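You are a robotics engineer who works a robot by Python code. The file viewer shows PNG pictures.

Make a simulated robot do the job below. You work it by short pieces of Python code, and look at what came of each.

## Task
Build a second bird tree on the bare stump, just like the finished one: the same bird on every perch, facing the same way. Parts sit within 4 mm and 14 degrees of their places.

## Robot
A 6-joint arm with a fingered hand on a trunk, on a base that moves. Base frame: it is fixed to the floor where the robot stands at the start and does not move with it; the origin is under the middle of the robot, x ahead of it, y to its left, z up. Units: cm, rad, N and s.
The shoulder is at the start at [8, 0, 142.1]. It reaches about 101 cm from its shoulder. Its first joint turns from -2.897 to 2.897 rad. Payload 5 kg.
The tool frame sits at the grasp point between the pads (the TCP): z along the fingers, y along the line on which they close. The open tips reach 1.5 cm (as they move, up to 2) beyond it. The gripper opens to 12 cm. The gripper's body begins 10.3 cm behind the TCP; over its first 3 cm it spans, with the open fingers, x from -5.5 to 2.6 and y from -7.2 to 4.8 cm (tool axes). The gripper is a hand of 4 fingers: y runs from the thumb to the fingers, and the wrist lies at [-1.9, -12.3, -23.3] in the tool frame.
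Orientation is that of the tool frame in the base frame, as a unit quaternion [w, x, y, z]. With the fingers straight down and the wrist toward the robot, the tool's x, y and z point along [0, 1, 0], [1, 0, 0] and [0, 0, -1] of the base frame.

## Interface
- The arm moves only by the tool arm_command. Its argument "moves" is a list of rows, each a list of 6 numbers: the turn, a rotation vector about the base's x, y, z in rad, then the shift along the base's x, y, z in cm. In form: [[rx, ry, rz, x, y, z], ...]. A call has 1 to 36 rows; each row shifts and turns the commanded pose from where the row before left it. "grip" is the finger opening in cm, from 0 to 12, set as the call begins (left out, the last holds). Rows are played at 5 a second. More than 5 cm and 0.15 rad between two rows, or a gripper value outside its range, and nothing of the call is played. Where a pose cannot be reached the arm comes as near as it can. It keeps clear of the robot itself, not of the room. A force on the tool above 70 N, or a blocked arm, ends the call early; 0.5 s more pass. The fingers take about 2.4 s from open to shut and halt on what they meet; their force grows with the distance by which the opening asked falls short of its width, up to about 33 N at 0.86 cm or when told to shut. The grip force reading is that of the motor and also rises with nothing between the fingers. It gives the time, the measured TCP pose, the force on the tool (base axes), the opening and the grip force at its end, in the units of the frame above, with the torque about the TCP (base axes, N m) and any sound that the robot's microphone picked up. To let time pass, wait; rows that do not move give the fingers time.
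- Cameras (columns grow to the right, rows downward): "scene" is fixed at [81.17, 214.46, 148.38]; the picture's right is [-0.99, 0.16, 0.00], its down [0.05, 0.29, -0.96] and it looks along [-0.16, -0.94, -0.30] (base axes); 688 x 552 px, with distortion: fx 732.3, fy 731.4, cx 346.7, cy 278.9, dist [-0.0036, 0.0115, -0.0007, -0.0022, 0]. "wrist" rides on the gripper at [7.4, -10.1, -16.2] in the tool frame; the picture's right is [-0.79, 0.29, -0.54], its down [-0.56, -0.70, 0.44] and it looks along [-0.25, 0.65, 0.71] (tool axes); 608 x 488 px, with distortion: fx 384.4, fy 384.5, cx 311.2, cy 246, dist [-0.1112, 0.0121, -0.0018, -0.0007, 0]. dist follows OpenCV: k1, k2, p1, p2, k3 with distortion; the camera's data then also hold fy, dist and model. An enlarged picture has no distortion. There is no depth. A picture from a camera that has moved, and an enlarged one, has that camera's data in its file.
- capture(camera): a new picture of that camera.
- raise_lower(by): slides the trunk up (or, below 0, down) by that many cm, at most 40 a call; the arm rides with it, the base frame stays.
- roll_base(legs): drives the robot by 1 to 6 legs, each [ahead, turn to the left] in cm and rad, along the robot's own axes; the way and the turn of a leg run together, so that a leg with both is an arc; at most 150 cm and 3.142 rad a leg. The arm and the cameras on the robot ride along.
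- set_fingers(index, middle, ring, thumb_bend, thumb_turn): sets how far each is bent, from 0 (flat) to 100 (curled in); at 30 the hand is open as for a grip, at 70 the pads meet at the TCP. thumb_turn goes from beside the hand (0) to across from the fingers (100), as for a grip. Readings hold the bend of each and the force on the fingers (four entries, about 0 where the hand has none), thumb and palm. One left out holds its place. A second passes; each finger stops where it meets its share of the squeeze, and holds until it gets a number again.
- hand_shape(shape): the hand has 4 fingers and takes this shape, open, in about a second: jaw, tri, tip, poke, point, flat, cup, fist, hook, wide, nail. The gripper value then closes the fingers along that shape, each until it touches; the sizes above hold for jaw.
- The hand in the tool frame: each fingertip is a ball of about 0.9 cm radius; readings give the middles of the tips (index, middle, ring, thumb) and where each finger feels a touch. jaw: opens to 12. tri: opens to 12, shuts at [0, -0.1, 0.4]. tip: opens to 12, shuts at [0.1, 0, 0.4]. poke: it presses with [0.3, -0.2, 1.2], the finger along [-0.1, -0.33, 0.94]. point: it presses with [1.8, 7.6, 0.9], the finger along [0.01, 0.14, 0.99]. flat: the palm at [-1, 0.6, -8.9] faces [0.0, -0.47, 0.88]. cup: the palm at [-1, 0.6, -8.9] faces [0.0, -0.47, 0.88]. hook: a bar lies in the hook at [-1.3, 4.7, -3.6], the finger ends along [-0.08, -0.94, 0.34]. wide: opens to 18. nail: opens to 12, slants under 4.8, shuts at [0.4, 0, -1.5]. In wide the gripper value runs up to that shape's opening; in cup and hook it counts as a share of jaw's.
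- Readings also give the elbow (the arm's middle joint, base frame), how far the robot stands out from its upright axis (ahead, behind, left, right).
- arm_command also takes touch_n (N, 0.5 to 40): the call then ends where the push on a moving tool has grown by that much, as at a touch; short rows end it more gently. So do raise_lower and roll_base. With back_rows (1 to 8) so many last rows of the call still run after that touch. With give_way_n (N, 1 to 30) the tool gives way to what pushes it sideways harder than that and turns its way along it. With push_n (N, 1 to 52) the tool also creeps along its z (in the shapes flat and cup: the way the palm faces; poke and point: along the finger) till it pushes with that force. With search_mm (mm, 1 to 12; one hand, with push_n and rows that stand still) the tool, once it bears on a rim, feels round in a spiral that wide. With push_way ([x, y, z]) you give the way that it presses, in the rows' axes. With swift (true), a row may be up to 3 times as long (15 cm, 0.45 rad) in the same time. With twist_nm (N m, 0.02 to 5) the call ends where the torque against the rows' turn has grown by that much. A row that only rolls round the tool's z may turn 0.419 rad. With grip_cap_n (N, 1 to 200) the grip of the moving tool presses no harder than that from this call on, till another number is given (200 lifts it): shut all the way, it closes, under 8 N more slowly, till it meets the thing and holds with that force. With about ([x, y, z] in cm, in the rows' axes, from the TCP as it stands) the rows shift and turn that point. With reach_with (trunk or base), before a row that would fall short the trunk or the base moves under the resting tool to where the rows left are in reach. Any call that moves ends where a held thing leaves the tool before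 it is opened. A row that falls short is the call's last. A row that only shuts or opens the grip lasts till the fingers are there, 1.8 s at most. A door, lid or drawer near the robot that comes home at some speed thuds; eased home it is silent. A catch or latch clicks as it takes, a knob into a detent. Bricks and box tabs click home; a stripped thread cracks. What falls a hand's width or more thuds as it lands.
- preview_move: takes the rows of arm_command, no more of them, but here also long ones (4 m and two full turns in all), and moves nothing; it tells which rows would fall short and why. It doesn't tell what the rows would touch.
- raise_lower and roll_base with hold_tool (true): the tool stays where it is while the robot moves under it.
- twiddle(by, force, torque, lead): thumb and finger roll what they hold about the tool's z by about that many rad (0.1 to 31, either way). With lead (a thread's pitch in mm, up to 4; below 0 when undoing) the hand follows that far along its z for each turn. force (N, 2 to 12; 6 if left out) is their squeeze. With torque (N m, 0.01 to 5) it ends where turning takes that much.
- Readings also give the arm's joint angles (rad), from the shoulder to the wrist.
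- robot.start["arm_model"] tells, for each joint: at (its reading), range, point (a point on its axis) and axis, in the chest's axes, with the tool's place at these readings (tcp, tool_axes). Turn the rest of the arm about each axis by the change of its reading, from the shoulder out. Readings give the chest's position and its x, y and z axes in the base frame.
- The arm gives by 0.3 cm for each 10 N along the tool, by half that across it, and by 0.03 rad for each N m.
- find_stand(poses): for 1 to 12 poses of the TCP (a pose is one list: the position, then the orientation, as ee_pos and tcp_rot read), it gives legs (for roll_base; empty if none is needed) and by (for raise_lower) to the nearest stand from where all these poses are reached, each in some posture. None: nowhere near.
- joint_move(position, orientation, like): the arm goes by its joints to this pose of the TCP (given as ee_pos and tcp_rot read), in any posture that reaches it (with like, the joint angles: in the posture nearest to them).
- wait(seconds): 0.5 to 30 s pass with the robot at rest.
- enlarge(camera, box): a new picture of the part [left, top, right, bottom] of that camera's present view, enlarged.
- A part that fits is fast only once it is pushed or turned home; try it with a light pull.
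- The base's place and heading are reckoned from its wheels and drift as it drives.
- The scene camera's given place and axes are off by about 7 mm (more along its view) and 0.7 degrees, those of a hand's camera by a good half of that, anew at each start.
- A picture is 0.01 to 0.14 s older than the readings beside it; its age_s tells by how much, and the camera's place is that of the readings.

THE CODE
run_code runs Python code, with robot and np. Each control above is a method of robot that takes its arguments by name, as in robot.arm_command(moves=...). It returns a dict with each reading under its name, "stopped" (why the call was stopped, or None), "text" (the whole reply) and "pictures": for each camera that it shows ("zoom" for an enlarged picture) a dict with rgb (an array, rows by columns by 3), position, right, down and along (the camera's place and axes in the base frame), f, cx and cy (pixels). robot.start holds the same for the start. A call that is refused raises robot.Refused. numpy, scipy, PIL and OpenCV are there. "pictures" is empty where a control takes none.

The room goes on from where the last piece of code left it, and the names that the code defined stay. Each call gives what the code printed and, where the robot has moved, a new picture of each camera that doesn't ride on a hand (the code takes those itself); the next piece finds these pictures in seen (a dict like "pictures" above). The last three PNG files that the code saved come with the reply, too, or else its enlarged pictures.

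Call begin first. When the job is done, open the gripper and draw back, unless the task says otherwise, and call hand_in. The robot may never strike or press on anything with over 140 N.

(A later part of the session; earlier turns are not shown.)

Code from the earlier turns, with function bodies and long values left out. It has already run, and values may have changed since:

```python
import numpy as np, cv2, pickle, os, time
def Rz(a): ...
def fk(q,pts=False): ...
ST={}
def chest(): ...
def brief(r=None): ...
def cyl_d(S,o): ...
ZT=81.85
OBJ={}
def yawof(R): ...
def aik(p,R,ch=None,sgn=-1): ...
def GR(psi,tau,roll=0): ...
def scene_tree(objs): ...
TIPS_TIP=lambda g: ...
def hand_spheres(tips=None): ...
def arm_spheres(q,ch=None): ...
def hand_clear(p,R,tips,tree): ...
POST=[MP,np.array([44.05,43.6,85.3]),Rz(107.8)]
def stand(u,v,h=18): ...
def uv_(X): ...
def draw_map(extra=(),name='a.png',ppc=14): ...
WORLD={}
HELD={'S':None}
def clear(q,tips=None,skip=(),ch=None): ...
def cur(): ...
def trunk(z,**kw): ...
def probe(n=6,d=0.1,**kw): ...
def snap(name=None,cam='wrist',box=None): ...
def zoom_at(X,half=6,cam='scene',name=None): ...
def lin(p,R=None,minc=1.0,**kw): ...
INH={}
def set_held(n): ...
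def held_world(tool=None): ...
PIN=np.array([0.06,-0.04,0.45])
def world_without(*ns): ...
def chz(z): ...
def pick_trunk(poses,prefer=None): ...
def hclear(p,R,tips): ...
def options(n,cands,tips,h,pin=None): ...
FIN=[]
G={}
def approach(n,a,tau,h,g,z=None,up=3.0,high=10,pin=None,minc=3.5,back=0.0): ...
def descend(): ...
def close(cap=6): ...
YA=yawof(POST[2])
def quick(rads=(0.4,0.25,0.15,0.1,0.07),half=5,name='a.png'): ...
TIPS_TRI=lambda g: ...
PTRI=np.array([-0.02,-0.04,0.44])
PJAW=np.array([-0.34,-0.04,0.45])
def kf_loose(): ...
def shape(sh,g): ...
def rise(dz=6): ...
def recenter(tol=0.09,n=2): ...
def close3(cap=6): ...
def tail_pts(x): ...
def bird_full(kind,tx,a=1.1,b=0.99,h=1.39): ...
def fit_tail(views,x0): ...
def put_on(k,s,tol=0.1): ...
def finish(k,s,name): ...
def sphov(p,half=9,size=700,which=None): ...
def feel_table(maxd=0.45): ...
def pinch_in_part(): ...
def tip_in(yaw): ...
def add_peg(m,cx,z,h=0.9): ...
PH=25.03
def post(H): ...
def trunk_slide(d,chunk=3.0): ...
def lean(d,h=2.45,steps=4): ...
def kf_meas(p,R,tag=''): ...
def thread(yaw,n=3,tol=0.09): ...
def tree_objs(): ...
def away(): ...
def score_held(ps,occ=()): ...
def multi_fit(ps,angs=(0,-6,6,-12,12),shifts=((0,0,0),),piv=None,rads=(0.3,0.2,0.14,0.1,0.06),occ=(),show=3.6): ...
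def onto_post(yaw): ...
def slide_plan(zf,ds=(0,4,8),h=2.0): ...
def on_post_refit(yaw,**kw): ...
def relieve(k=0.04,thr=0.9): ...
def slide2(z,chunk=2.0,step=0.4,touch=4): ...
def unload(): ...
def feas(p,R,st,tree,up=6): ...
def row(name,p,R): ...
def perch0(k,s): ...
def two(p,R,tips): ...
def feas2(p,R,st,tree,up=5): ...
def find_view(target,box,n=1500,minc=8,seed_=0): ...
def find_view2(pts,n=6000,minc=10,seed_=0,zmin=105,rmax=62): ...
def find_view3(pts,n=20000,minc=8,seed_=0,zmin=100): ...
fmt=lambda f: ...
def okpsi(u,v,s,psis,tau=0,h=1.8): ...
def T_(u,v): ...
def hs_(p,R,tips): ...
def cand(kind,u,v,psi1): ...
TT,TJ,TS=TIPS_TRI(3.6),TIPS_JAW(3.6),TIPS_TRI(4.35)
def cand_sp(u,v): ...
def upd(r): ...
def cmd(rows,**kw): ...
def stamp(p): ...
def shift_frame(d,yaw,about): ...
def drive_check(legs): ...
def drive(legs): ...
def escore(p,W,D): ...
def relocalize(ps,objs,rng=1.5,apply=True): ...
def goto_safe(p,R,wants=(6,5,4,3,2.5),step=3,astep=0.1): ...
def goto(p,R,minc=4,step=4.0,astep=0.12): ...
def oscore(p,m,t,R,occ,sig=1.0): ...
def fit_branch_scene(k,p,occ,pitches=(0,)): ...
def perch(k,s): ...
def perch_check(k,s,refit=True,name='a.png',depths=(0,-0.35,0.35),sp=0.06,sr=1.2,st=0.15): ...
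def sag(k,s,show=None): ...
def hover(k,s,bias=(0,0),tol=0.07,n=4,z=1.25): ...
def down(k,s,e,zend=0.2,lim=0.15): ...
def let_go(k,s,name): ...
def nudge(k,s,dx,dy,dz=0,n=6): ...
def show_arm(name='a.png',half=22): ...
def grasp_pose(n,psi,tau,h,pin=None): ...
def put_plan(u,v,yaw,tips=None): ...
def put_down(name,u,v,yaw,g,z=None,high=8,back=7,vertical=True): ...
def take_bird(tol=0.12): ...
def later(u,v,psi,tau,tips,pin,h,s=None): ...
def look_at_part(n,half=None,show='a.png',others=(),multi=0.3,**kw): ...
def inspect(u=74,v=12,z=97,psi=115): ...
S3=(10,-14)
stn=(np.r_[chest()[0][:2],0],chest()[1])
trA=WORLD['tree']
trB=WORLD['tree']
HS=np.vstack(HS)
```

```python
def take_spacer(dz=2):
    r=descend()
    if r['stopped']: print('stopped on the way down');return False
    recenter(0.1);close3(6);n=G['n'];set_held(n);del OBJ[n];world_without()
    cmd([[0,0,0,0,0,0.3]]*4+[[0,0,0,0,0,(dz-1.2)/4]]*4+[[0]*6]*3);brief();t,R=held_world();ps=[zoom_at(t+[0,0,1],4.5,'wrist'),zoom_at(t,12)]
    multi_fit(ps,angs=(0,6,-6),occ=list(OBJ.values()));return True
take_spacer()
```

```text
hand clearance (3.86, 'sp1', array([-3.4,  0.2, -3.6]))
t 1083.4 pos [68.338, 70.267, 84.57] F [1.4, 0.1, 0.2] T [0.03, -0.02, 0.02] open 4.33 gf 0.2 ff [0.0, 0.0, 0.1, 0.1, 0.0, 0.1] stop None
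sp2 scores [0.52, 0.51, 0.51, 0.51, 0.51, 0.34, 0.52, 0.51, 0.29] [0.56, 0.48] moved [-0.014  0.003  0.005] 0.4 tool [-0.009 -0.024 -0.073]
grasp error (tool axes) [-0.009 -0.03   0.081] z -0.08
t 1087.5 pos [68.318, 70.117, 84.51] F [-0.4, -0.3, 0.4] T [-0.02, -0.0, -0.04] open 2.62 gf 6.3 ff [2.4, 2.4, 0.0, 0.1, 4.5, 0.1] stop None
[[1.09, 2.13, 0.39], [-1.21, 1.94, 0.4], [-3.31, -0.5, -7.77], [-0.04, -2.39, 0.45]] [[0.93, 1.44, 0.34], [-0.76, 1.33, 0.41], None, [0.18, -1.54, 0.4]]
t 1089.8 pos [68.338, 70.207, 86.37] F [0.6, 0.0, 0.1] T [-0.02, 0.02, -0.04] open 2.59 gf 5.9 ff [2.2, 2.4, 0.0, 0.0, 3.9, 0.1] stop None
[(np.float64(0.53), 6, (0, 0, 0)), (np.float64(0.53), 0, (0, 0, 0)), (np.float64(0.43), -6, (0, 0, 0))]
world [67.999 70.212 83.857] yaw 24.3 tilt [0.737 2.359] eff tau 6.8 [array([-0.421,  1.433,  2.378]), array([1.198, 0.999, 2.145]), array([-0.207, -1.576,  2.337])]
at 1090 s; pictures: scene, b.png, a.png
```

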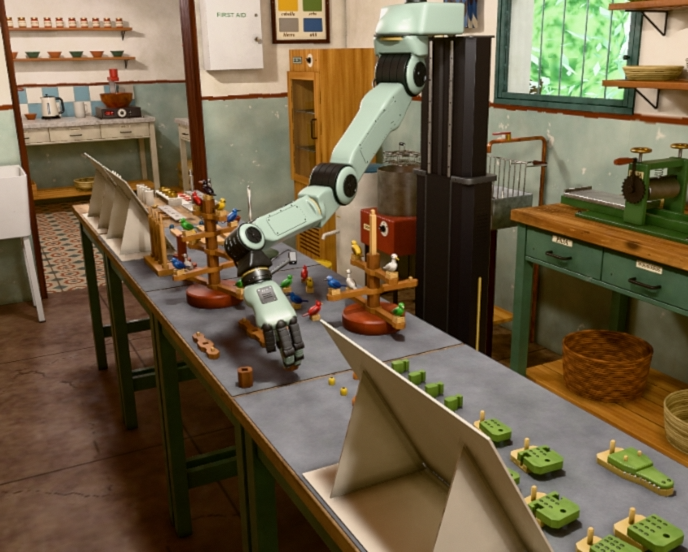

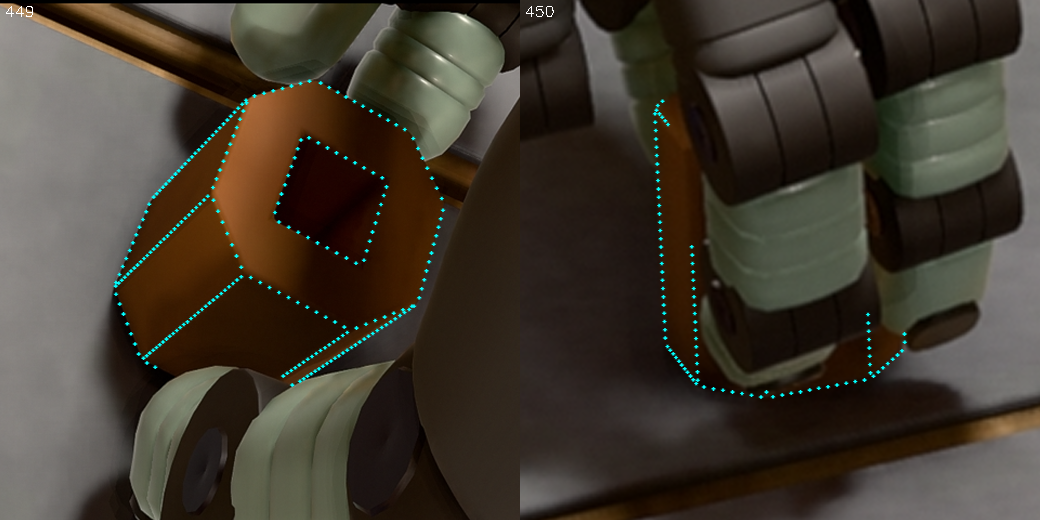

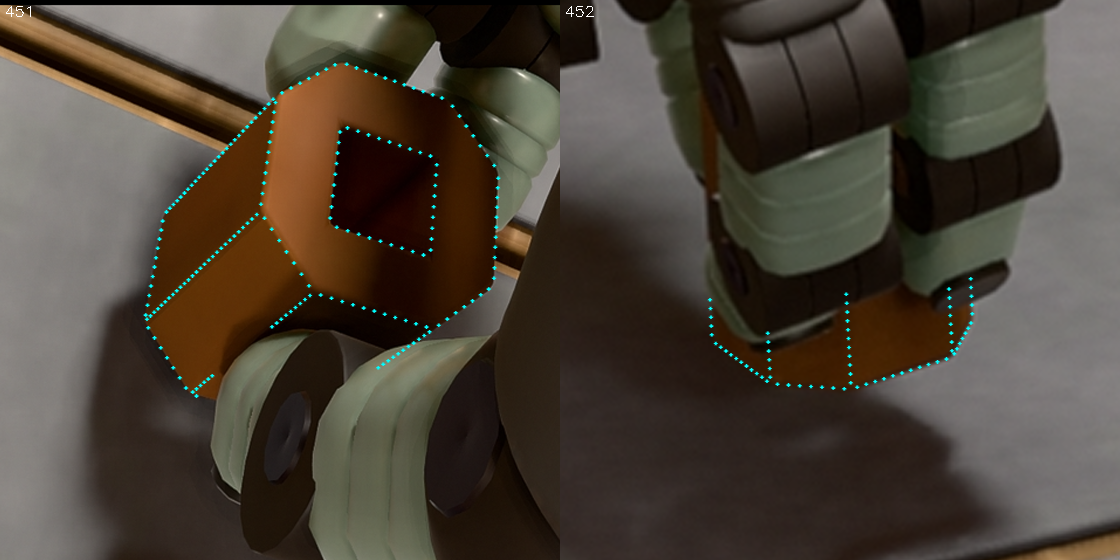

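```python
rise(6);trunk(155.7)
goto(Rz(18)@np.array([75,14,95]),GR(105,7),minc=2.5,step=3,astep=0.1);kf_loose();probe(4)
t,R=held_world();ps=[zoom_at(t+[0,0,1],4.5,'wrist'),zoom_at(t,12)];multi_fit(ps,angs=(0,6,-6),occ=list(OBJ.values()));print(ST['finger forces'])
yw=yawof(held_world()[1]);o=put_plan(74,13.5,yw,TS)
```

```text
path clearance 6.7 [array([72., 56., 99.]), array([67., 37., 95.])]
[(np.float64(0.68), -6, (0, 0, 0)), (np.float64(0.68), 0, (0, 0, 0)), (np.float64(0.68), 6, (0, 0, 0))]
world [66.746 36.755 92.459] yaw -62.3 tilt [ 2.234 -0.336] eff tau 6.1 [array([-0.331,  1.524,  2.427]), array([1.301, 0.939, 2.327]), array([-0.21 , -1.613,  2.26 ])]
[2.1, 2.2, 0.0, 0.0, 3.7, 0.0]
psi 105 hand [(2.14, 'red1'), (3.06, 'red1'), (4.32, 'red1'), (6.49, 'post')] part 2.9
trunk (155.7, 4.9, np.float64(0.14))
at 1100 s; pictures: scene, a.png
```

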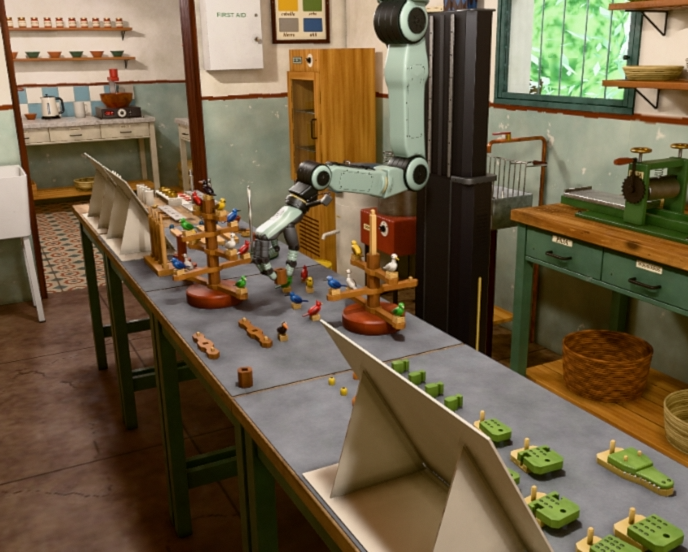

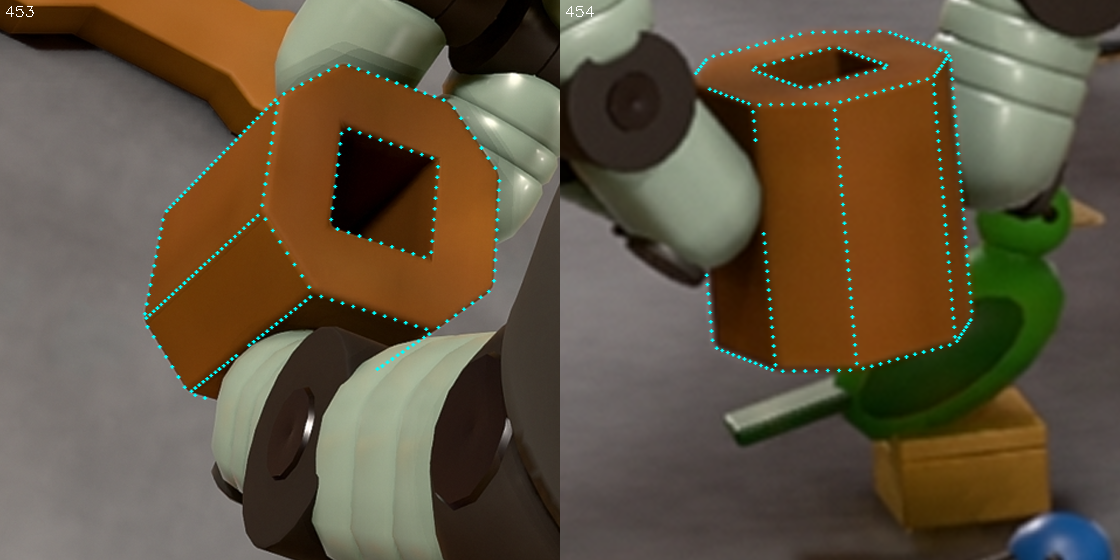

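```python
put_down('sp2',74.3,13.5,yw-3,4.35,None,high=7,back=5.5)
```

```text
path clearance 99.0 [array([66., 35., 92.])]
held [-0.002  0.06   1.47 ] [ 0.1 -0.3] scene [ 0.034 -0.025 -0.013]
down at [ 0.046  0.078 -0.038] [0.11, -0.07, 1.89] [2.6, 2.4, 0.0, 0.0, 4.3, 0.0]
hand tri 4.35 [56.0, 56.0, 95.0, 56.0, 100.0] [[1.15, 3.14, 0.47], [-1.03, 3.15, 0.41], [-3.35, -0.78, -6.67], [0.0, -3.27, 0.42]]
t 1118.0 pos [66.503, 35.413, 90.69] F [-0.2, 0.5, 0.3] T [0.02, 0.03, 0.0] open 4.35 gf 0.0 ff [0.0, 0.1, 0.1, 0.1, 0.0, 0.0] stop None
sp2 scores [0.68, 0.68, 0.68, 0.68, 0.68, 0.68, 0.68, 0.68, 0.68] [0.66, 0.71] moved [ 0.013  0.085 -0.016] -0.6 tool [0.035 0.015 0.063]
sp2 [74.407 13.637 81.852] 294.0542286388238
at 1118 s; pictures: scene, a.png
```

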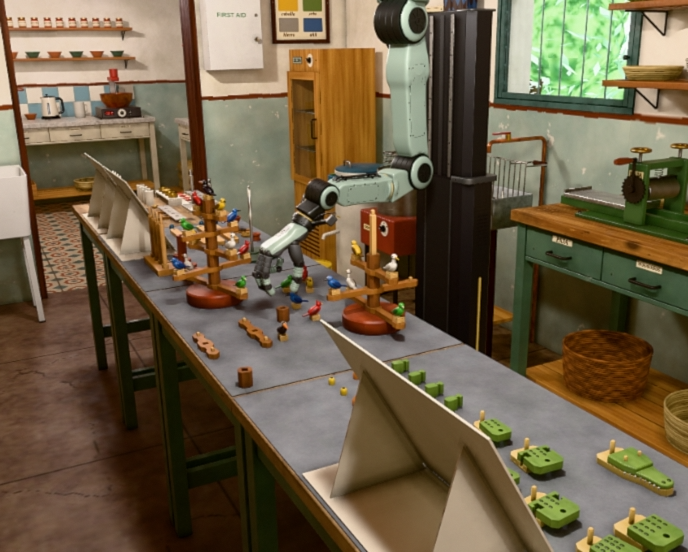

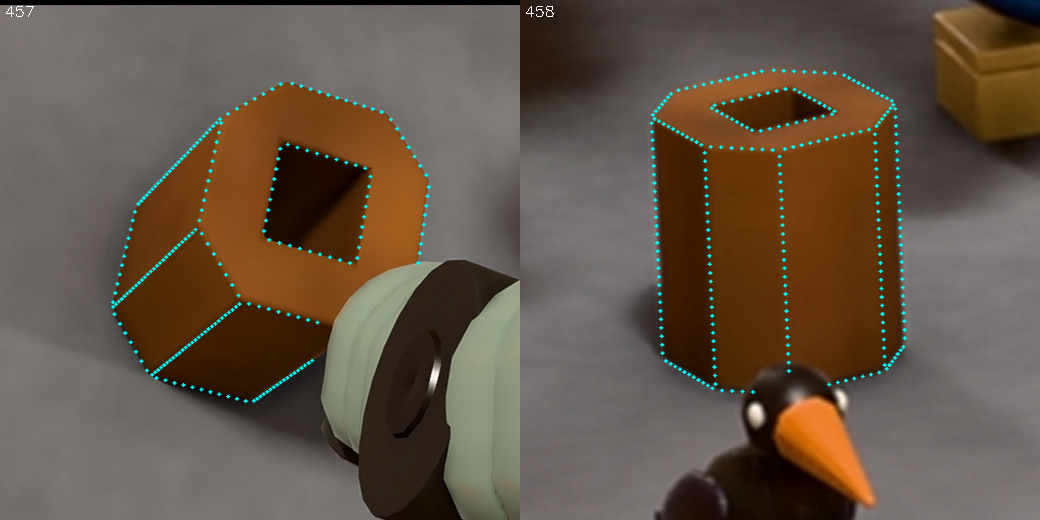

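```python
rise(3);options('sp1',[(172,8),(176,8)],TS,2.3,PTRI)
p_,R_=grasp_pose('sp1',yawof(OBJ['sp1'][2])+172,8,2.3,PTRI);o=pick_trunk([(p_,R_),(p_+[0,0,9],R_)]);print(o)
goto(Rz(18)@np.array([84,24,100]),GR(160,5),minc=2.5)
ps=approach('sp1',172,8,2.3,4.35,z=o[0],up=3.5,high=9,pin=PTRI)
```

```text
sp1 a 172 psi 173 tau 8 hand (11.77, 'L5') [ 0.1 -4.5 -2.3] trunk (130, 6.7, np.float64(0.28))
sp1 a 176 psi 177 tau 8 hand (11.62, 'L5') [ 0.1 -4.5 -2.3] trunk (127, 5.8, np.float64(0.29))
(130, 6.7, np.float64(0.28))
path clearance 6.8 [array([ 72.,  49., 100.])]
path clearance 13.9 [array([ 78.,  73., 119.])]
way down (4.791058938937843, 'table')
sp1 scores [0.64, 0.64, 0.64, 0.64, 0.64, 0.64, 0.64, 0.64, 0.64] [0.63, 0.65] moved [ 0.046  0.017 -0.026] 0.2 tool [ 0.004  0.191 -0.026]
at 1132 s; pictures: scene, a.png
```

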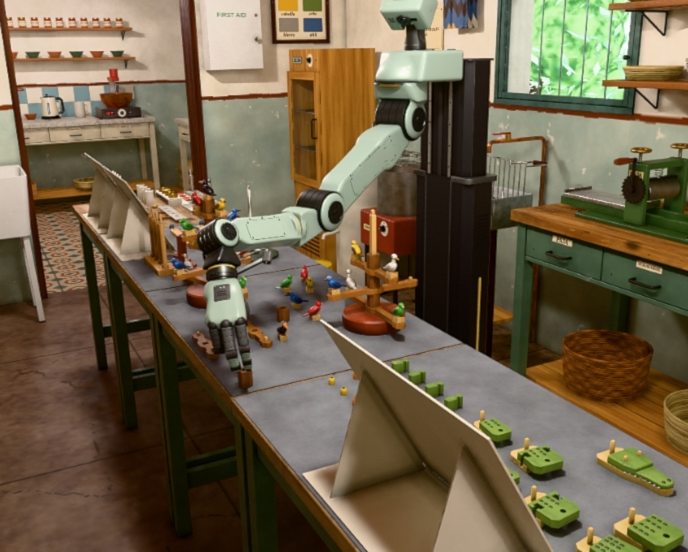

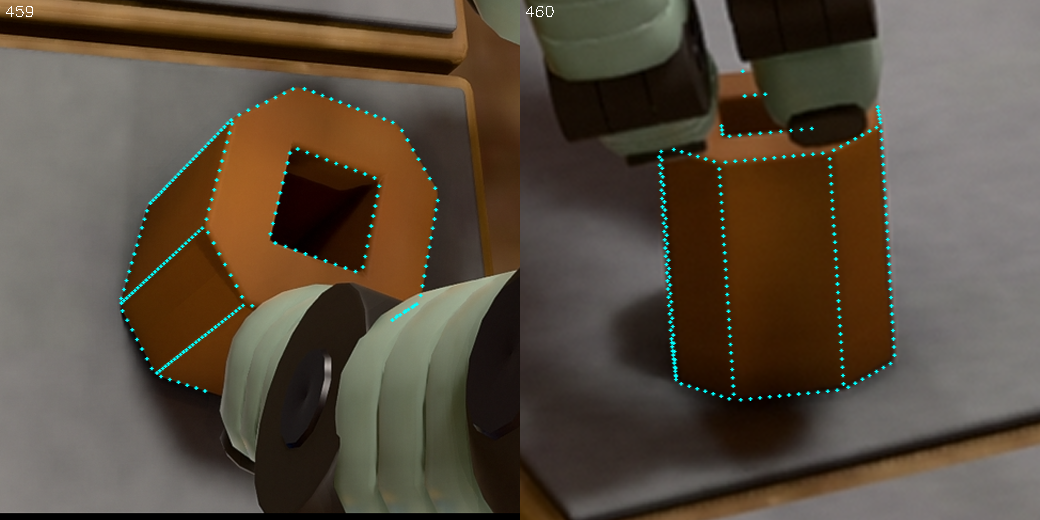

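```python
take_spacer()
```

```text
hand clearance (11.63, 'L5', array([ 0.1, -4.5, -1.7]))
t 1135.3 pos [78.022, 72.591, 84.59] F [-0.5, -1.0, -0.1] T [-0.02, -0.0, 0.0] open 4.35 gf 0.0 ff [0.0, 0.0, 0.1, 0.0, 0.0, 0.0] stop None
sp1 scores [0.73, 0.74, 0.5, 0.75, 0.52, 0.75, 0.74, 0.74, 0.48] [0.64, 0.82] moved [0.006 0.003 0.001] 0.7 tool [ 0.082 -0.028 -0.025]
grasp error (tool axes) [-0.087 -0.031  0.012] z -0.02
t 1142.7 pos [78.012, 72.601, 84.57] F [0.4, -0.9, -0.6] T [0.0, -0.01, 0.0] open 2.54 gf 4.2 ff [2.9, 0.5, 0.0, 0.0, 3.2, 0.0] stop None
[[1.23, 2.17, 0.47], [-1.13, 1.89, 0.41], [-3.29, -0.7, -7.37], [0.0, -2.26, 0.32]] [[0.98, 1.57, 0.42], [-0.77, 1.36, 0.35], None, [0.3, -1.42, 0.4]]
t 1145.0 pos [77.852, 72.451, 86.53] F [-0.3, -0.1, -0.3] T [-0.02, 0.01, 0.0] open 2.54 gf 4.2 ff [3.1, 0.5, 0.1, 0.0, 3.4, 0.0] stop None
[(np.float64(0.66), -6, (0, 0, 0)), (np.float64(0.34), 6, (0, 0, 0)), (np.float64(0.33), 0, (0, 0, 0))]
world [77.608 72.911 83.865] yaw 3.9 tilt [-0.8    0.338] eff tau 8.9 [array([-0.299,  1.535,  2.431]), array([1.237, 0.816, 2.152]), array([-0.021, -1.556,  2.284])]
at 1145 s; pictures: scene, b.png, a.png
```

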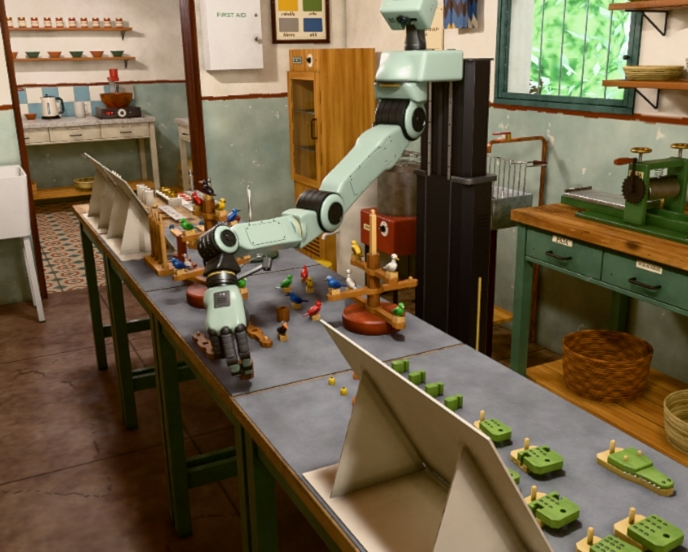

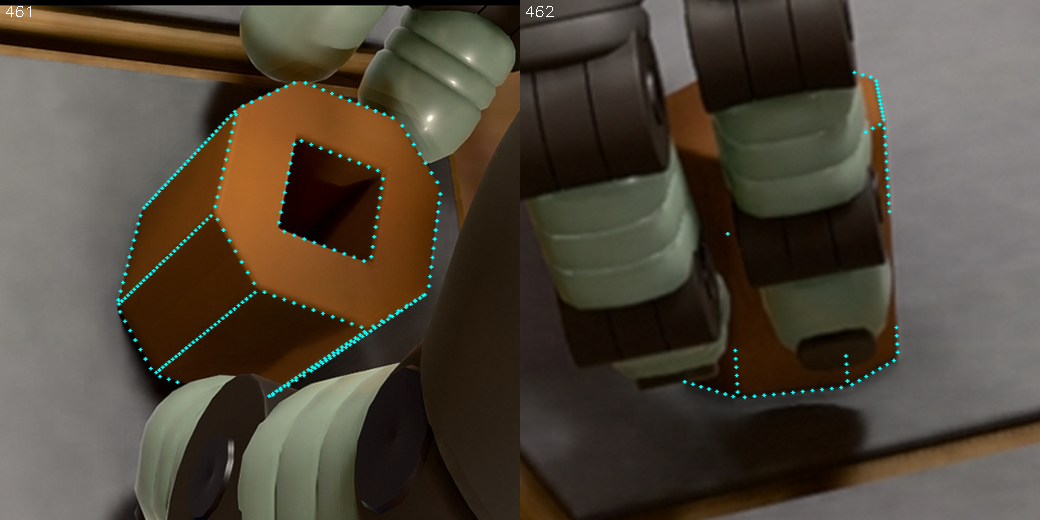

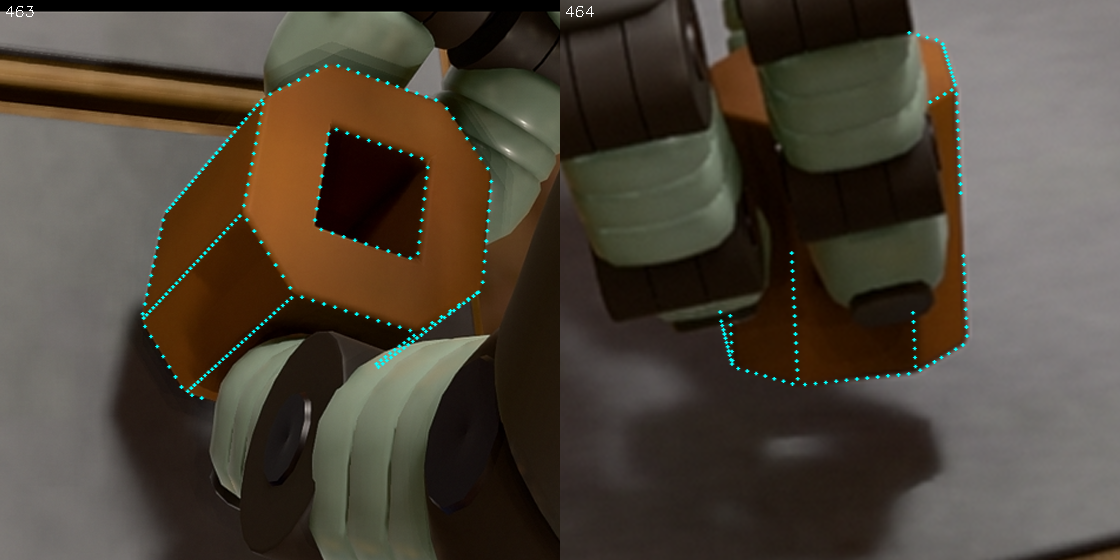

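```python
lin(cur()[0]+Rz(18)@np.array([-4,-3,2]),step=1.5,minc=1);ps=quick(half=4.5,name='b.png',rads=(0.25,0.15,0.1,0.06));print(ST['finger forces'])
yw=yawof(held_world()[1])-yawof(cur()[1])+128
for u,v in [(89.5,31),(88.5,32)]: o=put_plan(u,v,yw,TS);print(later(u,v,125,30,TS,PTRI,2.4))
```

```text
Traceback (most recent call last):
  File "code210", line 1, in <module>
    lin(cur()[0]+Rz(18)@np.array([-4,-3,2]),step=1.5,minc=1);ps=quick(half=4.5,name='b.png',rads=(0.25,0.15,0.1,0.06));print(ST['finger forces'])
    ~~~^^^^^^^^^^^^^^^^^^^^^^^^^^^^^^^^^^^^^^^^^^^^^^^^^^^^^
RuntimeError: line too close (0.7364312616428004, 'parts')
at 1145 s; pictures: none, as the robot has not moved
```

```python
def why(q,ch=None):
    cp,cR=ch or chest();a,B=fk(np.array(q,float));a=cR@a+cp;B=cR@B;H=hand_spheres().copy();H[:,:3]=H[:,:3]@B.T+a;o=[]
    for nm,S in (('hand',H),('arm',arm_spheres(np.array(q,float),(cp,cR))),('held',None if HELD['S'] is None else np.c_[HELD['S'][:,:3]@B.T+a,HELD['S'][:,3]])):
        if S is None: continue
        d,i=WORLD['tree'].query(S[:,:3]);d=d-S[:,3];k=d.argmin();o.append((nm,int(k),round(float(d[k]),1),uv_(S[k,:3])[0].round(0),uv_(WORLD['tree'].data[i[k]])[0].round(0)))
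    return o
print(why(ST['joint angles']));p_,B_=cur();q=aik(p_+Rz(18)@np.array([-4,-3,2]),B_);print(q,why(q))
```

```text
[('hand', 92, 12.6, array([95., 42., 88.]), array([97., 29., 83.])), ('arm', 8, 6.7, array([ 61.,  16., 113.]), array([ 56.,  18., 101.])), ('held', 90, 14.3, array([97., 43., 84.]), array([97., 29., 83.]))]
[-0.326  0.796  0.     1.087  0.504 -1.452 -0.62 ] [('hand', 94, 12.4, array([91., 39., 90.]), array([97., 29., 83.])), ('arm', 9, 0.7, array([ 61.,  15., 105.]), array([ 56.,  17., 101.])), ('held', 192, 12.7, array([93., 41., 86.]), array([97., 29., 83.]))]
at 1145 s; pictures: none, as the robot has not moved
```

```python
q=ST['joint angles'];print([round(clear(q,ch=chz(z))[0],1) for z in (130,133,140,148,155)]);trunk(155.7)
ps=quick(half=4.5,name='b.png',rads=(0.25,0.15,0.1,0.06));print(ST['finger forces'])
yw=yawof(held_world()[1])-yawof(cur()[1])+128
for u,v in [(89.5,31),(88.5,32)]: o=put_plan(u,v,yw,TS);print(later(u,v,125,30,TS,PTRI,2.4))
```

```text
[1.4, 4.4, 10.4, 12.8, 13.1]
   fit [(465, 223, 242, 0.5), (466, 106, 109, 0.48)]
held: change [ 0.026  0.     0.003 -0.18   0.28   2.188] scene shift [ 0.008 -0.023  0.076] | in tool [0.033 0.13  2.719] | world [ 77.597  72.707 109.175] yaw 1.60 tilt [-0.537  0.472]
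[3.5, 0.4, 0.1, 0.1, 3.5, 0.1]
psi 128 hand [(0.98, 'L4'), (2.44, 'L4'), (4.13, 'L4'), (7.72, 'L4')] part 3.2
trunk (155.7, 7.5, np.float64(0.56))
((1.32, 'L4'), (124, 7.0, (56.0, 16.0, 101.0), 0.36))
psi 128 hand [(1.11, 'L4'), (2.52, 'L4'), (4.33, 'L4'), (7.55, 'toucan')] part 3.1
trunk (155.7, 6.9, np.float64(0.57))
((1.56, 'L4'), (130, 7.0, (55.0, 16.0, 101.0), 0.18))
at 1149 s; pictures: scene, b.png
```

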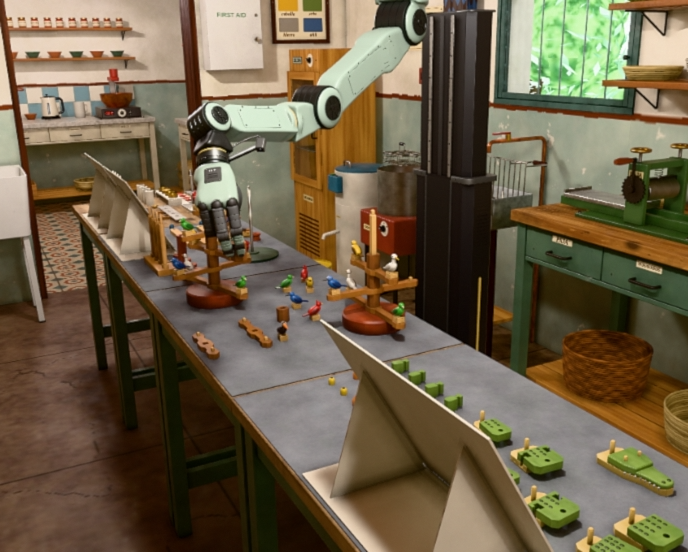

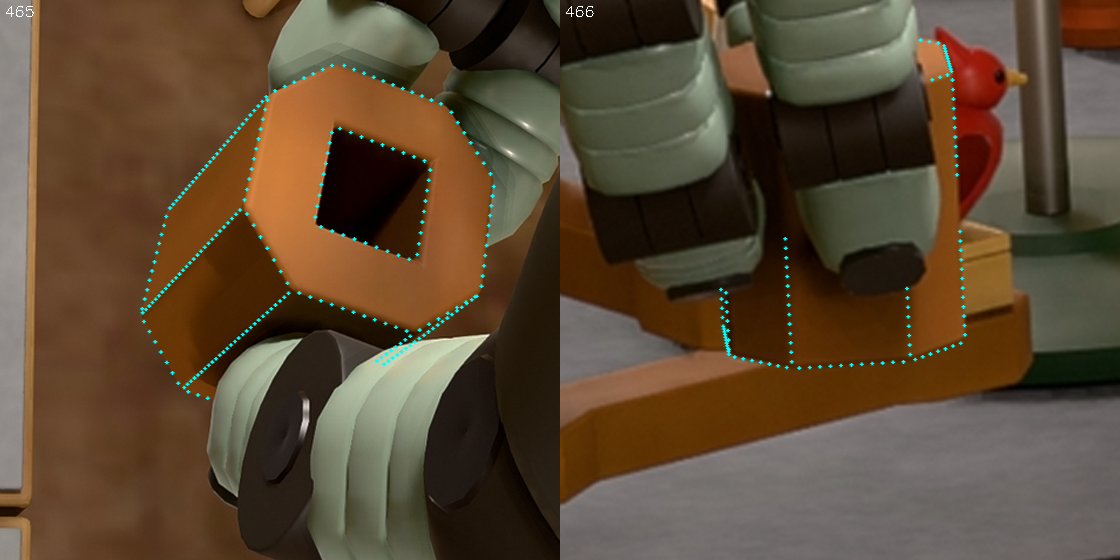

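```python
o=put_plan(90.2,31,yw-4,TS);put_down('sp1',90.2,31,yw-4,4.35,None,high=7,back=5.5);draw_map(name='b.png')
```

```text
psi 124 hand [(1.46, 'L4'), (2.77, 'L4'), (4.45, 'L4'), (7.93, 'L4')] part 3.8
trunk (155.7, 7.6, np.float64(0.55))
path clearance 99.0 [array([76., 57., 92.])]
held [ 0.051 -0.102  1.533] [ 0.1 -0. ] scene [-0.087 -0.029  0.052]
down at [-0.06   0.05  -0.205] [-0.24, -0.38, 2.64] [4.0, 0.7, 0.0, 0.1, 5.3, 0.0]
hand tri 4.3 [55.0, 56.0, 95.0, 56.0, 100.0] [[1.19, 3.07, 0.45], [-1.05, 3.18, 0.47], [-3.21, -0.85, -6.54], [0.04, -3.2, 0.47]]
t 1170.1 pos [76.171, 56.837, 90.51] F [0.2, 0.3, 0.7] T [-0.01, 0.01, 0.01] open 4.3 gf 0.0 ff [0.0, 0.0, 0.0, 0.1, 0.0, 0.0] stop None
sp1 scores [0.73] [0.68, 0.79] moved [-0.02   0.164 -0.024] 1.5 tool [0.073 0.129 0.032]
sp1 [90.19  31.228 81.844] 314.6504258480448
at 1170 s; pictures: scene, a.png, b.png
```

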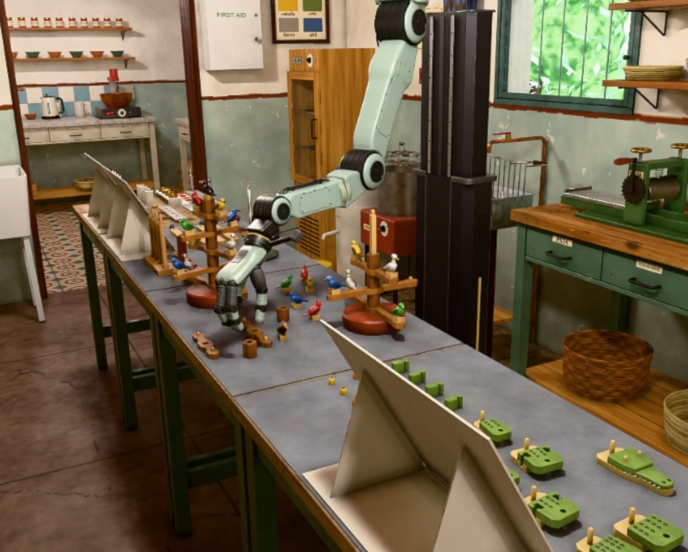

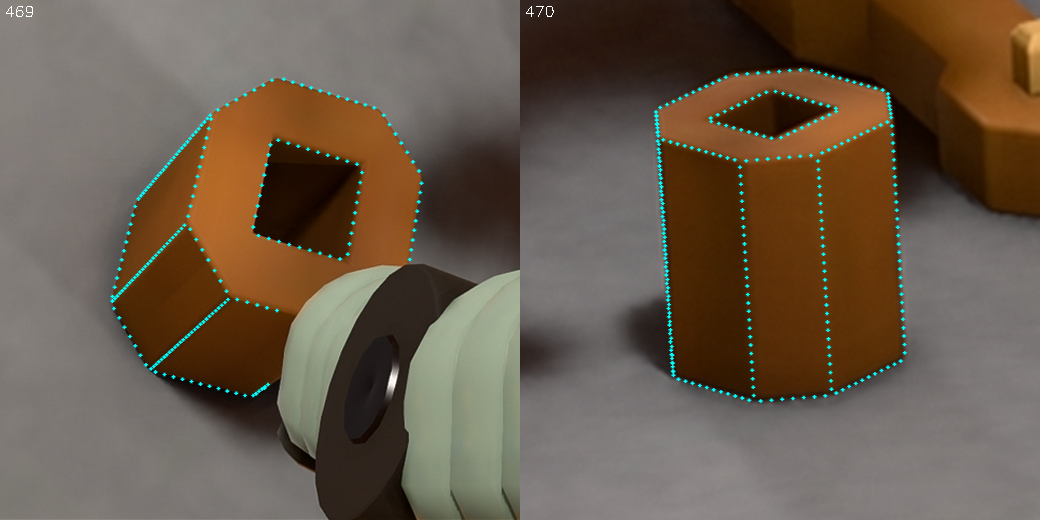

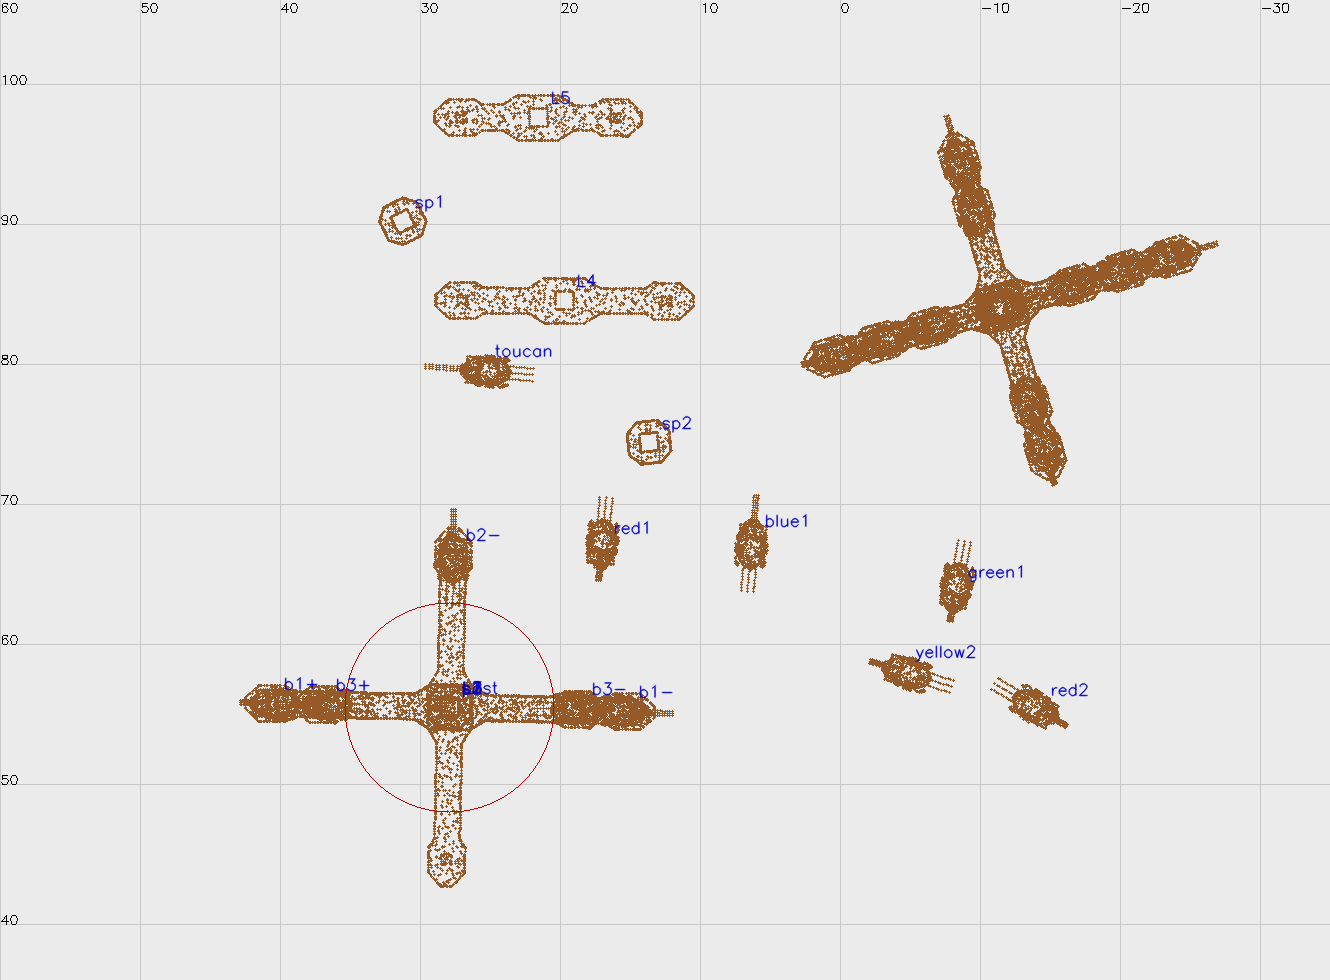

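```python
def seq_tasks():
    W={k:list(o) for k,o in OBJ.items()};W['L4'][1]=W['L4'][1]+Rz(18)@np.array([3,-2,0]);T=[]
    def tree(*ex): return scene_tree([o for k,o in W.items() if k not in ex]+FIN)
    def pick(n,a,tau,pin,tips,h,up=7):
        R=GR(yawof(W[n][2])+a,tau);T.append((n,W[n][1]+[0,0,h]-R@pin,R,up,tree(n),tips))
    def place(n,k,s,a,pin,tips):
        t,y=perch0(k,s);R=GR(y+a,0);T.append(('P%d%+d'%(k,s),t+[0,0,1.35]-R@pin,R,6.5,tree(n),tips));W[n]=[W[n][0],t,Rz(y)]
    def thread_(n,psi,z,yaw,tips,tau=26):
        R=GR(psi,tau);T.append(('>'+n,POST[1]+[0,0,z+1.5]-R@PIN,R,PH+3-z,tree(n),tips));W[n]=[W[n][0],POST[1]+[0,0,z],Rz(yaw)]
    pick('red1',-4,0,PTRI,TT,1.4);place('red1',2,1,-4,PTRI,TT)
    pick('toucan',-4,0,PTRI,TT,1.4);R=GR(196,0);T.append(('put',T_(48,-11)+[0,0,1.4]-R@PTRI,R,7,tree('toucan'),TT));W['toucan']=[W['toucan'][0],T_(48,-11),Rz(200)]
    pick('L4',0,26,PIN,TIPS_TIP(4),1.4);thread_('L4',197,15,197,TIPS_TIP(3))
    pick('blue1',-4,0,PTRI,TT,1.4);place('blue1',4,1,-4,PTRI,TT);pick('green1',180,0,PJAW,TJ,1.4);place('green1',4,-1,180,PJAW,TJ)
    pick('sp2',172,24,PTRI,TS,2.3);thread_('sp2',99,16.4,107,TIPS_TRI(3),24)
    pick('L5',0,15,PIN,TIPS_TIP(4),1.4);thread_('L5',107,20,107,TIPS_TIP(3),15)
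    pick('sp1',172,20,PTRI,TS,2.3);thread_('sp1',99,21.4,107,TIPS_TRI(3),20)
    pick('yellow2',-4,0,PTRI,TT,1.4);place('yellow2',5,1,-4,PTRI,TT);pick('red2',180,0,PJAW,TJ,1.4);place('red2',5,-1,180,PJAW,TJ)
    pick('toucan',180,0,PJAW,TJ,1.4);place('toucan',6,1,180,PJAW,TJ);return T
TK=seq_tasks();SS=[(4,-16),(7,-12),(7,-17),(10,-12),(10,-17),(13,-14)]
print(' '*20,' '.join('%9s'%str(s) for s in SS))
for n,p_,R_,up,tr_,tips in TK: print('%-8s ψ%3.0f %5.1f '%(n,yawof(R_)%360,hand_clear(p_,R_,tips,tr_)[0]),' '.join(fmt(feas2(p_,R_,stand(*s),tr_,up)) for s in SS))
```

```text
(4, -16)  (7, -12)  (7, -17) (10, -12) (10, -17) (13, -14)
red1     ψ189   3.1  10.0/0.34  9.6/0.31 10.0/0.31  9.9/0.35 10.0/0.35 10.0/0.35
P2+1     ψ193   1.0  11.2/0.35 11.2/0.38 11.2/0.36 11.2/0.38 11.2/0.35 11.2/0.32
toucan   ψ100   1.1   0.8/0.23  2.2/0.31  2.9/0.11  2.5/0.37  2.8/0.23  3.4/0.29
put      ψ196   3.8  17.1/0.28 17.1/0.20 17.1/0.28 17.1/0.18 17.1/0.27 17.1/0.20
L4       ψ108   2.8   2.5/0.33  2.5/0.43  2.5/0.43  2.5/0.36  2.5/0.38  2.5/0.36
>L4      ψ197   0.8  14.7/0.21 14.2/0.11 14.7/0.20 14.1/0.09 14.6/0.18 14.3/0.11
blue1    ψ  9   4.2          -         -         -         -         -  4.9/0.07
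P4+1     ψ193   1.0  15.5/0.34 15.5/0.32 15.5/0.34 15.5/0.32 15.5/0.33 15.5/0.34
green1   ψ  8   1.7  10.9/0.17 10.7/0.17 11.0/0.15 10.7/0.13 11.0/0.10 10.8/0.08
P4-1     ψ197   1.1  15.3/0.31 15.4/0.33 15.6/0.35 15.3/0.31 15.5/0.32 15.5/0.32
sp2      ψ106   3.0   7.9/0.66  7.6/0.60  8.4/0.71  8.3/0.65  7.6/0.67  7.2/0.63
>sp2     ψ 99   0.1  15.6/0.34 15.6/0.36 15.6/0.31 15.6/0.33 15.6/0.35 15.6/0.31
L5       ψ108   8.0          -         -         -  5.7/0.32  5.0/0.19  5.6/0.31
>L5      ψ107   0.8  17.9/0.34 17.9/0.33 17.9/0.31 17.9/0.29 17.9/0.31 17.9/0.27
sp1      ψ127   9.7          -  4.3/0.17         -  6.5/0.11  5.8/0.29  7.2/0.22
>sp1     ψ 99   0.4  19.1/0.36 19.1/0.31 19.1/0.33 19.1/0.32 19.1/0.33 19.1/0.29
yellow2  ψ 87   3.9  10.4/0.36 10.3/0.36 10.3/0.33 13.3/0.35 10.3/0.31 13.5/0.31
P5+1     ψ103   0.9  18.2/0.27 17.1/0.19 18.0/0.24 16.7/0.15 17.6/0.19 16.6/0.12
red2     ψ 77   0.6  10.3/0.36 13.3/0.34 13.3/0.36  7.3/0.14 10.4/0.23         -
P5-1     ψ107   1.1  19.7/0.22 19.7/0.17 19.7/0.19 19.6/0.13 19.7/0.15 19.6/0.10
toucan   ψ 20  12.0  13.4/0.11 13.4/0.14 13.4/0.07 13.4/0.13         - 13.4/0.07
P6+1     ψ107   1.0  19.8/0.18 19.2/0.11 19.5/0.14 18.7/0.07 19.0/0.10         -
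at 1170 s; pictures: none, as the robot has not moved
```

```python
world_without('blue1','red1','toucan','L4');tr_=WORLD['tree'];SS=[(10,-12),(13,-14),(13,-10),(15,-14),(16,-10),(18,-12),(24,2)]
print(' '*8,' '.join('%9s'%str(s) for s in SS))
for a in (-4,0,4):
    p_,R_=grasp_pose('blue1',yawof(OBJ['blue1'][2])+a,0,1.4,PTRI);print('blue %3d'%a,' '.join(fmt(feas2(p_,R_,stand(*s),tr_,5.5)) for s in SS))
world_without('L4','toucan');tr_=WORLD['tree']
for du,dv,tau in [(2.5,0,26),(2.5,0,22),(3,0.5,22)]:
    R_=GR(108,tau);p_=OBJ['L4'][1]+Rz(18)@np.array([du,dv,1.4])-R_@PIN;print('L4',du,dv,tau,' '.join(fmt(feas2(p_,R_,stand(*s),tr_,7)) for s in SS))
for tau in (26,22,18):
    R_=GR(197,tau);print(tau,[hclear(POST[1]+[0,0,z+1.4]-R_@PIN,R_,TIPS_TIP(3))[:2] for z in (15,17,20)])
world_without('toucan','red1');tr_=WORLD['tree']
for a in (-4,0,4):
    p_,R_=grasp_pose('toucan',yawof(OBJ['toucan'][2])+a,0,1.4,PTRI);print('touc %3d'%a,' '.join(fmt(feas2(p_,R_,stand(*s),tr_,7)) for s in SS))
world_without();options('L4',[(0,10),(0,20)],TIPS_TIP(4),1.4)
```

```text
(10, -12) (13, -14) (13, -10) (15, -14) (16, -10) (18, -12)   (24, 2)
blue  -4  4.5/0.08  5.5/0.11  5.2/0.15  5.7/0.12  4.8/0.09         -         -
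blue   0  5.0/0.15  5.4/0.14  4.7/0.16  5.0/0.14  4.3/0.11  4.5/0.08  2.6/0.09
blue   4  4.3/0.20  4.7/0.19  4.1/0.18  4.4/0.15  3.9/0.13  4.0/0.10  2.3/0.12
L4 2.5 0 26  4.2/0.34  4.2/0.34  4.2/0.45  4.2/0.48  4.2/0.47  4.2/0.36  4.2/0.76
L4 2.5 0 22  5.5/0.35  5.5/0.34  5.5/0.46  5.5/0.48  5.5/0.48  5.5/0.37  5.6/0.79
L4 3 0.5 22  5.7/0.45  5.7/0.46  5.7/0.41  5.7/0.44  5.7/0.44  5.7/0.32  5.7/0.76
26 [(0.76, 's3'), (0.86, 'post'), (0.84, 'post')]
22 [(0.76, 's3'), (0.86, 'post'), (0.84, 'post')]
18 [(0.72, 'post'), (0.86, 'post'), (0.84, 'post')]
touc  -4  2.5/0.37  3.4/0.29  3.0/0.33  3.6/0.23  3.3/0.33  3.7/0.34  2.4/0.84
touc   0  3.6/0.23  3.3/0.34  3.6/0.37  4.2/0.29  3.9/0.37  4.2/0.39  2.2/0.87
touc   4  3.5/0.28  4.7/0.17  4.3/0.18  4.0/0.33  4.5/0.28  4.8/0.31  2.2/0.90
L4 a 0 psi 108 tau 10 hand (1.92, 'toucan') [ 0.1 -3.5 -0.7] trunk (155.7, 5.2, np.float64(0.44))
L4 a 0 psi 108 tau 20 hand (2.03, 'toucan') [ 0.  -3.2 -0.1] trunk (155.7, 6.4, np.float64(0.41))
at 1170 s; pictures: none, as the robot has not moved
```

```python
L4o=OBJ['L4'];r1=OBJ.pop('red1');OBJ['L4']=[L4o[0],POST[1]+[0,0,15],Rz(YA+90)];CURN='toucan';world_without('toucan')
for a in (-4,0,4,8):
    p_,R_=grasp_pose('toucan',yawof(OBJ['toucan'][2])+a,0,1.4,PTRI);print(a,two(p_,R_,TT),feas2(p_,R_,stand(13,-14),WORLD['tree'],7))
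OBJ['L4']=L4o;OBJ['red1']=r1;world_without()
```

```text
-4 [(0.83, 'L4'), (1.14, 'b2-'), (4.52, 'L2')] (145, 0.8, (65.0, 27.0, 102.0), 0.46)
0 [(1.18, 'L4'), (1.41, 'b2-'), (4.68, 'L2')] (145, 1.2, (65.0, 27.0, 102.0), 0.5)
4 [(1.63, 'L4'), (1.71, 'b2-'), (4.88, 'L2')] (145, 1.6, (64.0, 27.0, 102.0), 0.53)
8 [(2.05, 'b2-'), (2.16, 'L4'), (5.1, 'L2')] (148, 2.1, (64.0, 27.0, 102.0), 0.42)
at 1170 s; pictures: none, as the robot has not moved
```

```python
rise(5);shape('tip',4.0)
ps=approach('L4',0,20,1.47,4.0,up=3,high=9)
```

```text
hand tip 3.93 [56.0, 93.0, 95.0, 57.0, 100.0] [[0.11, 2.88, 0.52], [-1.1, -0.42, -5.58], [-3.3, -0.82, -6.53], [-0.01, -3.02, 0.39]]
path clearance 7.4 [array([74., 45., 93.])]
way down (3.228087348148877, 'parts')
L4 scores [0.8] [0.79, 0.81] moved [ 0.059  0.105 -0.008] 0.1 tool [ 0.047  0.063 -0.078]
at 1181 s; pictures: scene, a.png
```

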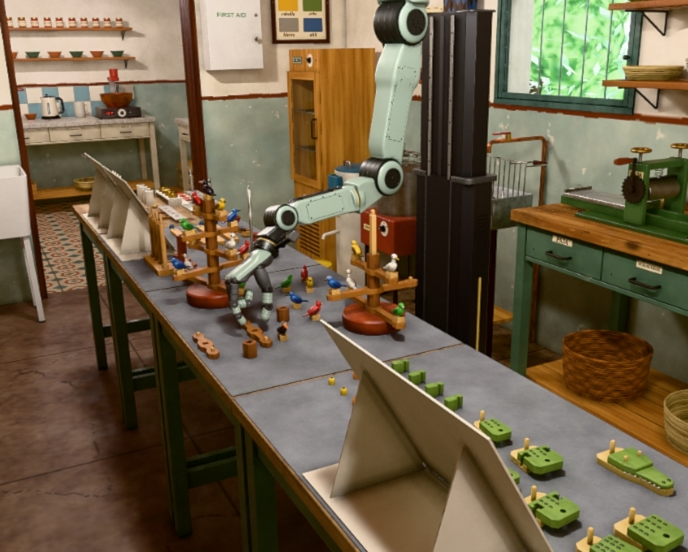

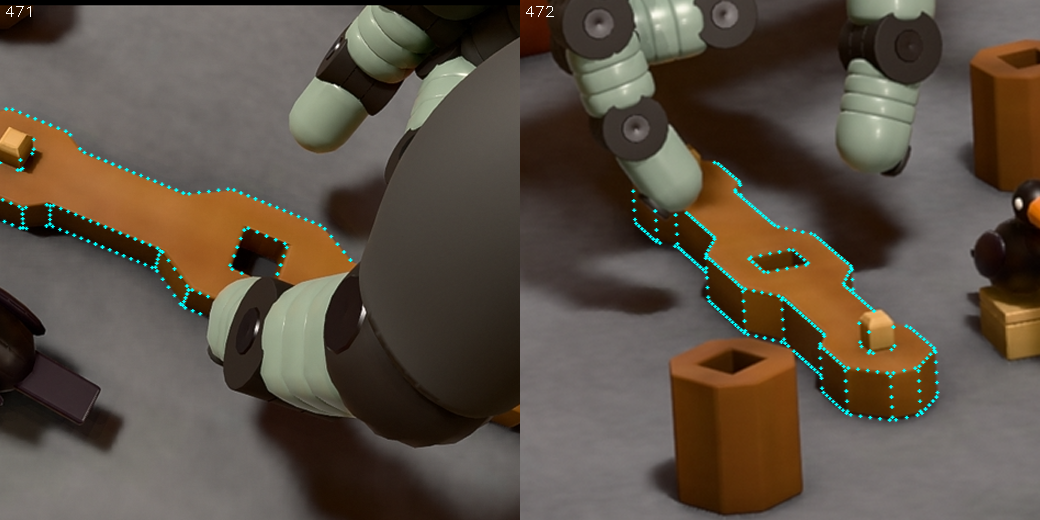

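```python
def take_branch(dz=2):
    G['h']=1.6;r=descend()
    if r['stopped']: print('stopped on the way down');return False
    recenter(0.07);feel_table();close(6);n=G['n'];set_held(n);del OBJ[n];world_without()
    tt=ST.get('touch')
    if tt and tt[0] and tt[3]: ym=(tt[0][1]+tt[3][1])/2;print('y from touch',ym,'model',INH['t'][1]);INH['t'][1]=ym
    cmd([[0,0,0,0,0,dz/6]]*6+[[0]*6]*3);brief();t,R=held_world();ps=[zoom_at(t+[0,0,1],7,'wrist'),zoom_at(t,12),snap()]
    multi_fit(ps,angs=(0,),shifts=((0,0,0),(0,0.2,0),(0,-0.2,0)),occ=list(OBJ.values()),show=5.6);return True
take_branch(0.8)
```

```text
hand clearance (1.99, 'toucan', array([ 0. , -3.3, -0.1]))
t 1184.2 pos [74.48, 44.712, 83.77] F [0.5, 0.0, 0.3] T [-0.01, -0.03, 0.01] open 3.93 gf 0.0 ff [0.0, 0.0, 0.0, 0.0, 0.0, 0.0] stop None
L4 scores [0.79] [0.8, 0.78] moved [-0.005 -0.002 -0.001] 0.0 tool [ 0.095  0.074 -0.134]
grasp error (tool axes) [-0.008  0.12   0.144] z -0.14
L4 scores [0.79] [0.79, 0.78] moved [0.001 0.006 0.   ] 0.0 tool [ 0.087 -0.029 -0.059]
grasp error (tool axes) [-0.081  0.094  0.062] z -0.09
touch at pinch height 1.18 [0.1, 0.0, 0.0, 0.0, 0.0, 0.0]
grip height 1.24
t 1193.1 pos [74.23, 44.672, 83.76] F [0.2, -0.4, 0.0] T [0.01, 0.01, 0.02] open 2.7 gf 6.1 ff [5.8, 0.0, 0.0, 0.0, 5.9, 0.0] stop None
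[[0.12, 2.2, 0.46], [-1.17, -0.16, -6.93], [-3.33, -0.49, -7.73], [-0.01, -2.59, 0.4]] [[0.07, 1.53, 0.47], None, None, [-0.02, -1.75, 0.41]]
y from touch -0.10999999999999999 model -0.04580446972832589
t 1195.3 pos [74.31, 44.692, 84.46] F [-0.3, 0.1, -0.8] T [-0.01, 0.02, 0.0] open 2.87 gf 6.2 ff [5.7, 0.0, 0.0, 0.0, 5.7, 0.0] stop None
[(np.float64(0.8), 0, (0, 0.2, 0)), (np.float64(0.8), 0, (0, -0.2, 0)), (np.float64(0.8), 0, (0, 0, 0))]
world [74.386 44.877 82.605] yaw 107.4 tilt [ 0.396 -0.372] eff tau 19.5 [array([ 0.045, -1.612,  1.268]), array([0.098, 1.609, 1.479])]
at 1195 s; pictures: scene, b.png, a.png
```

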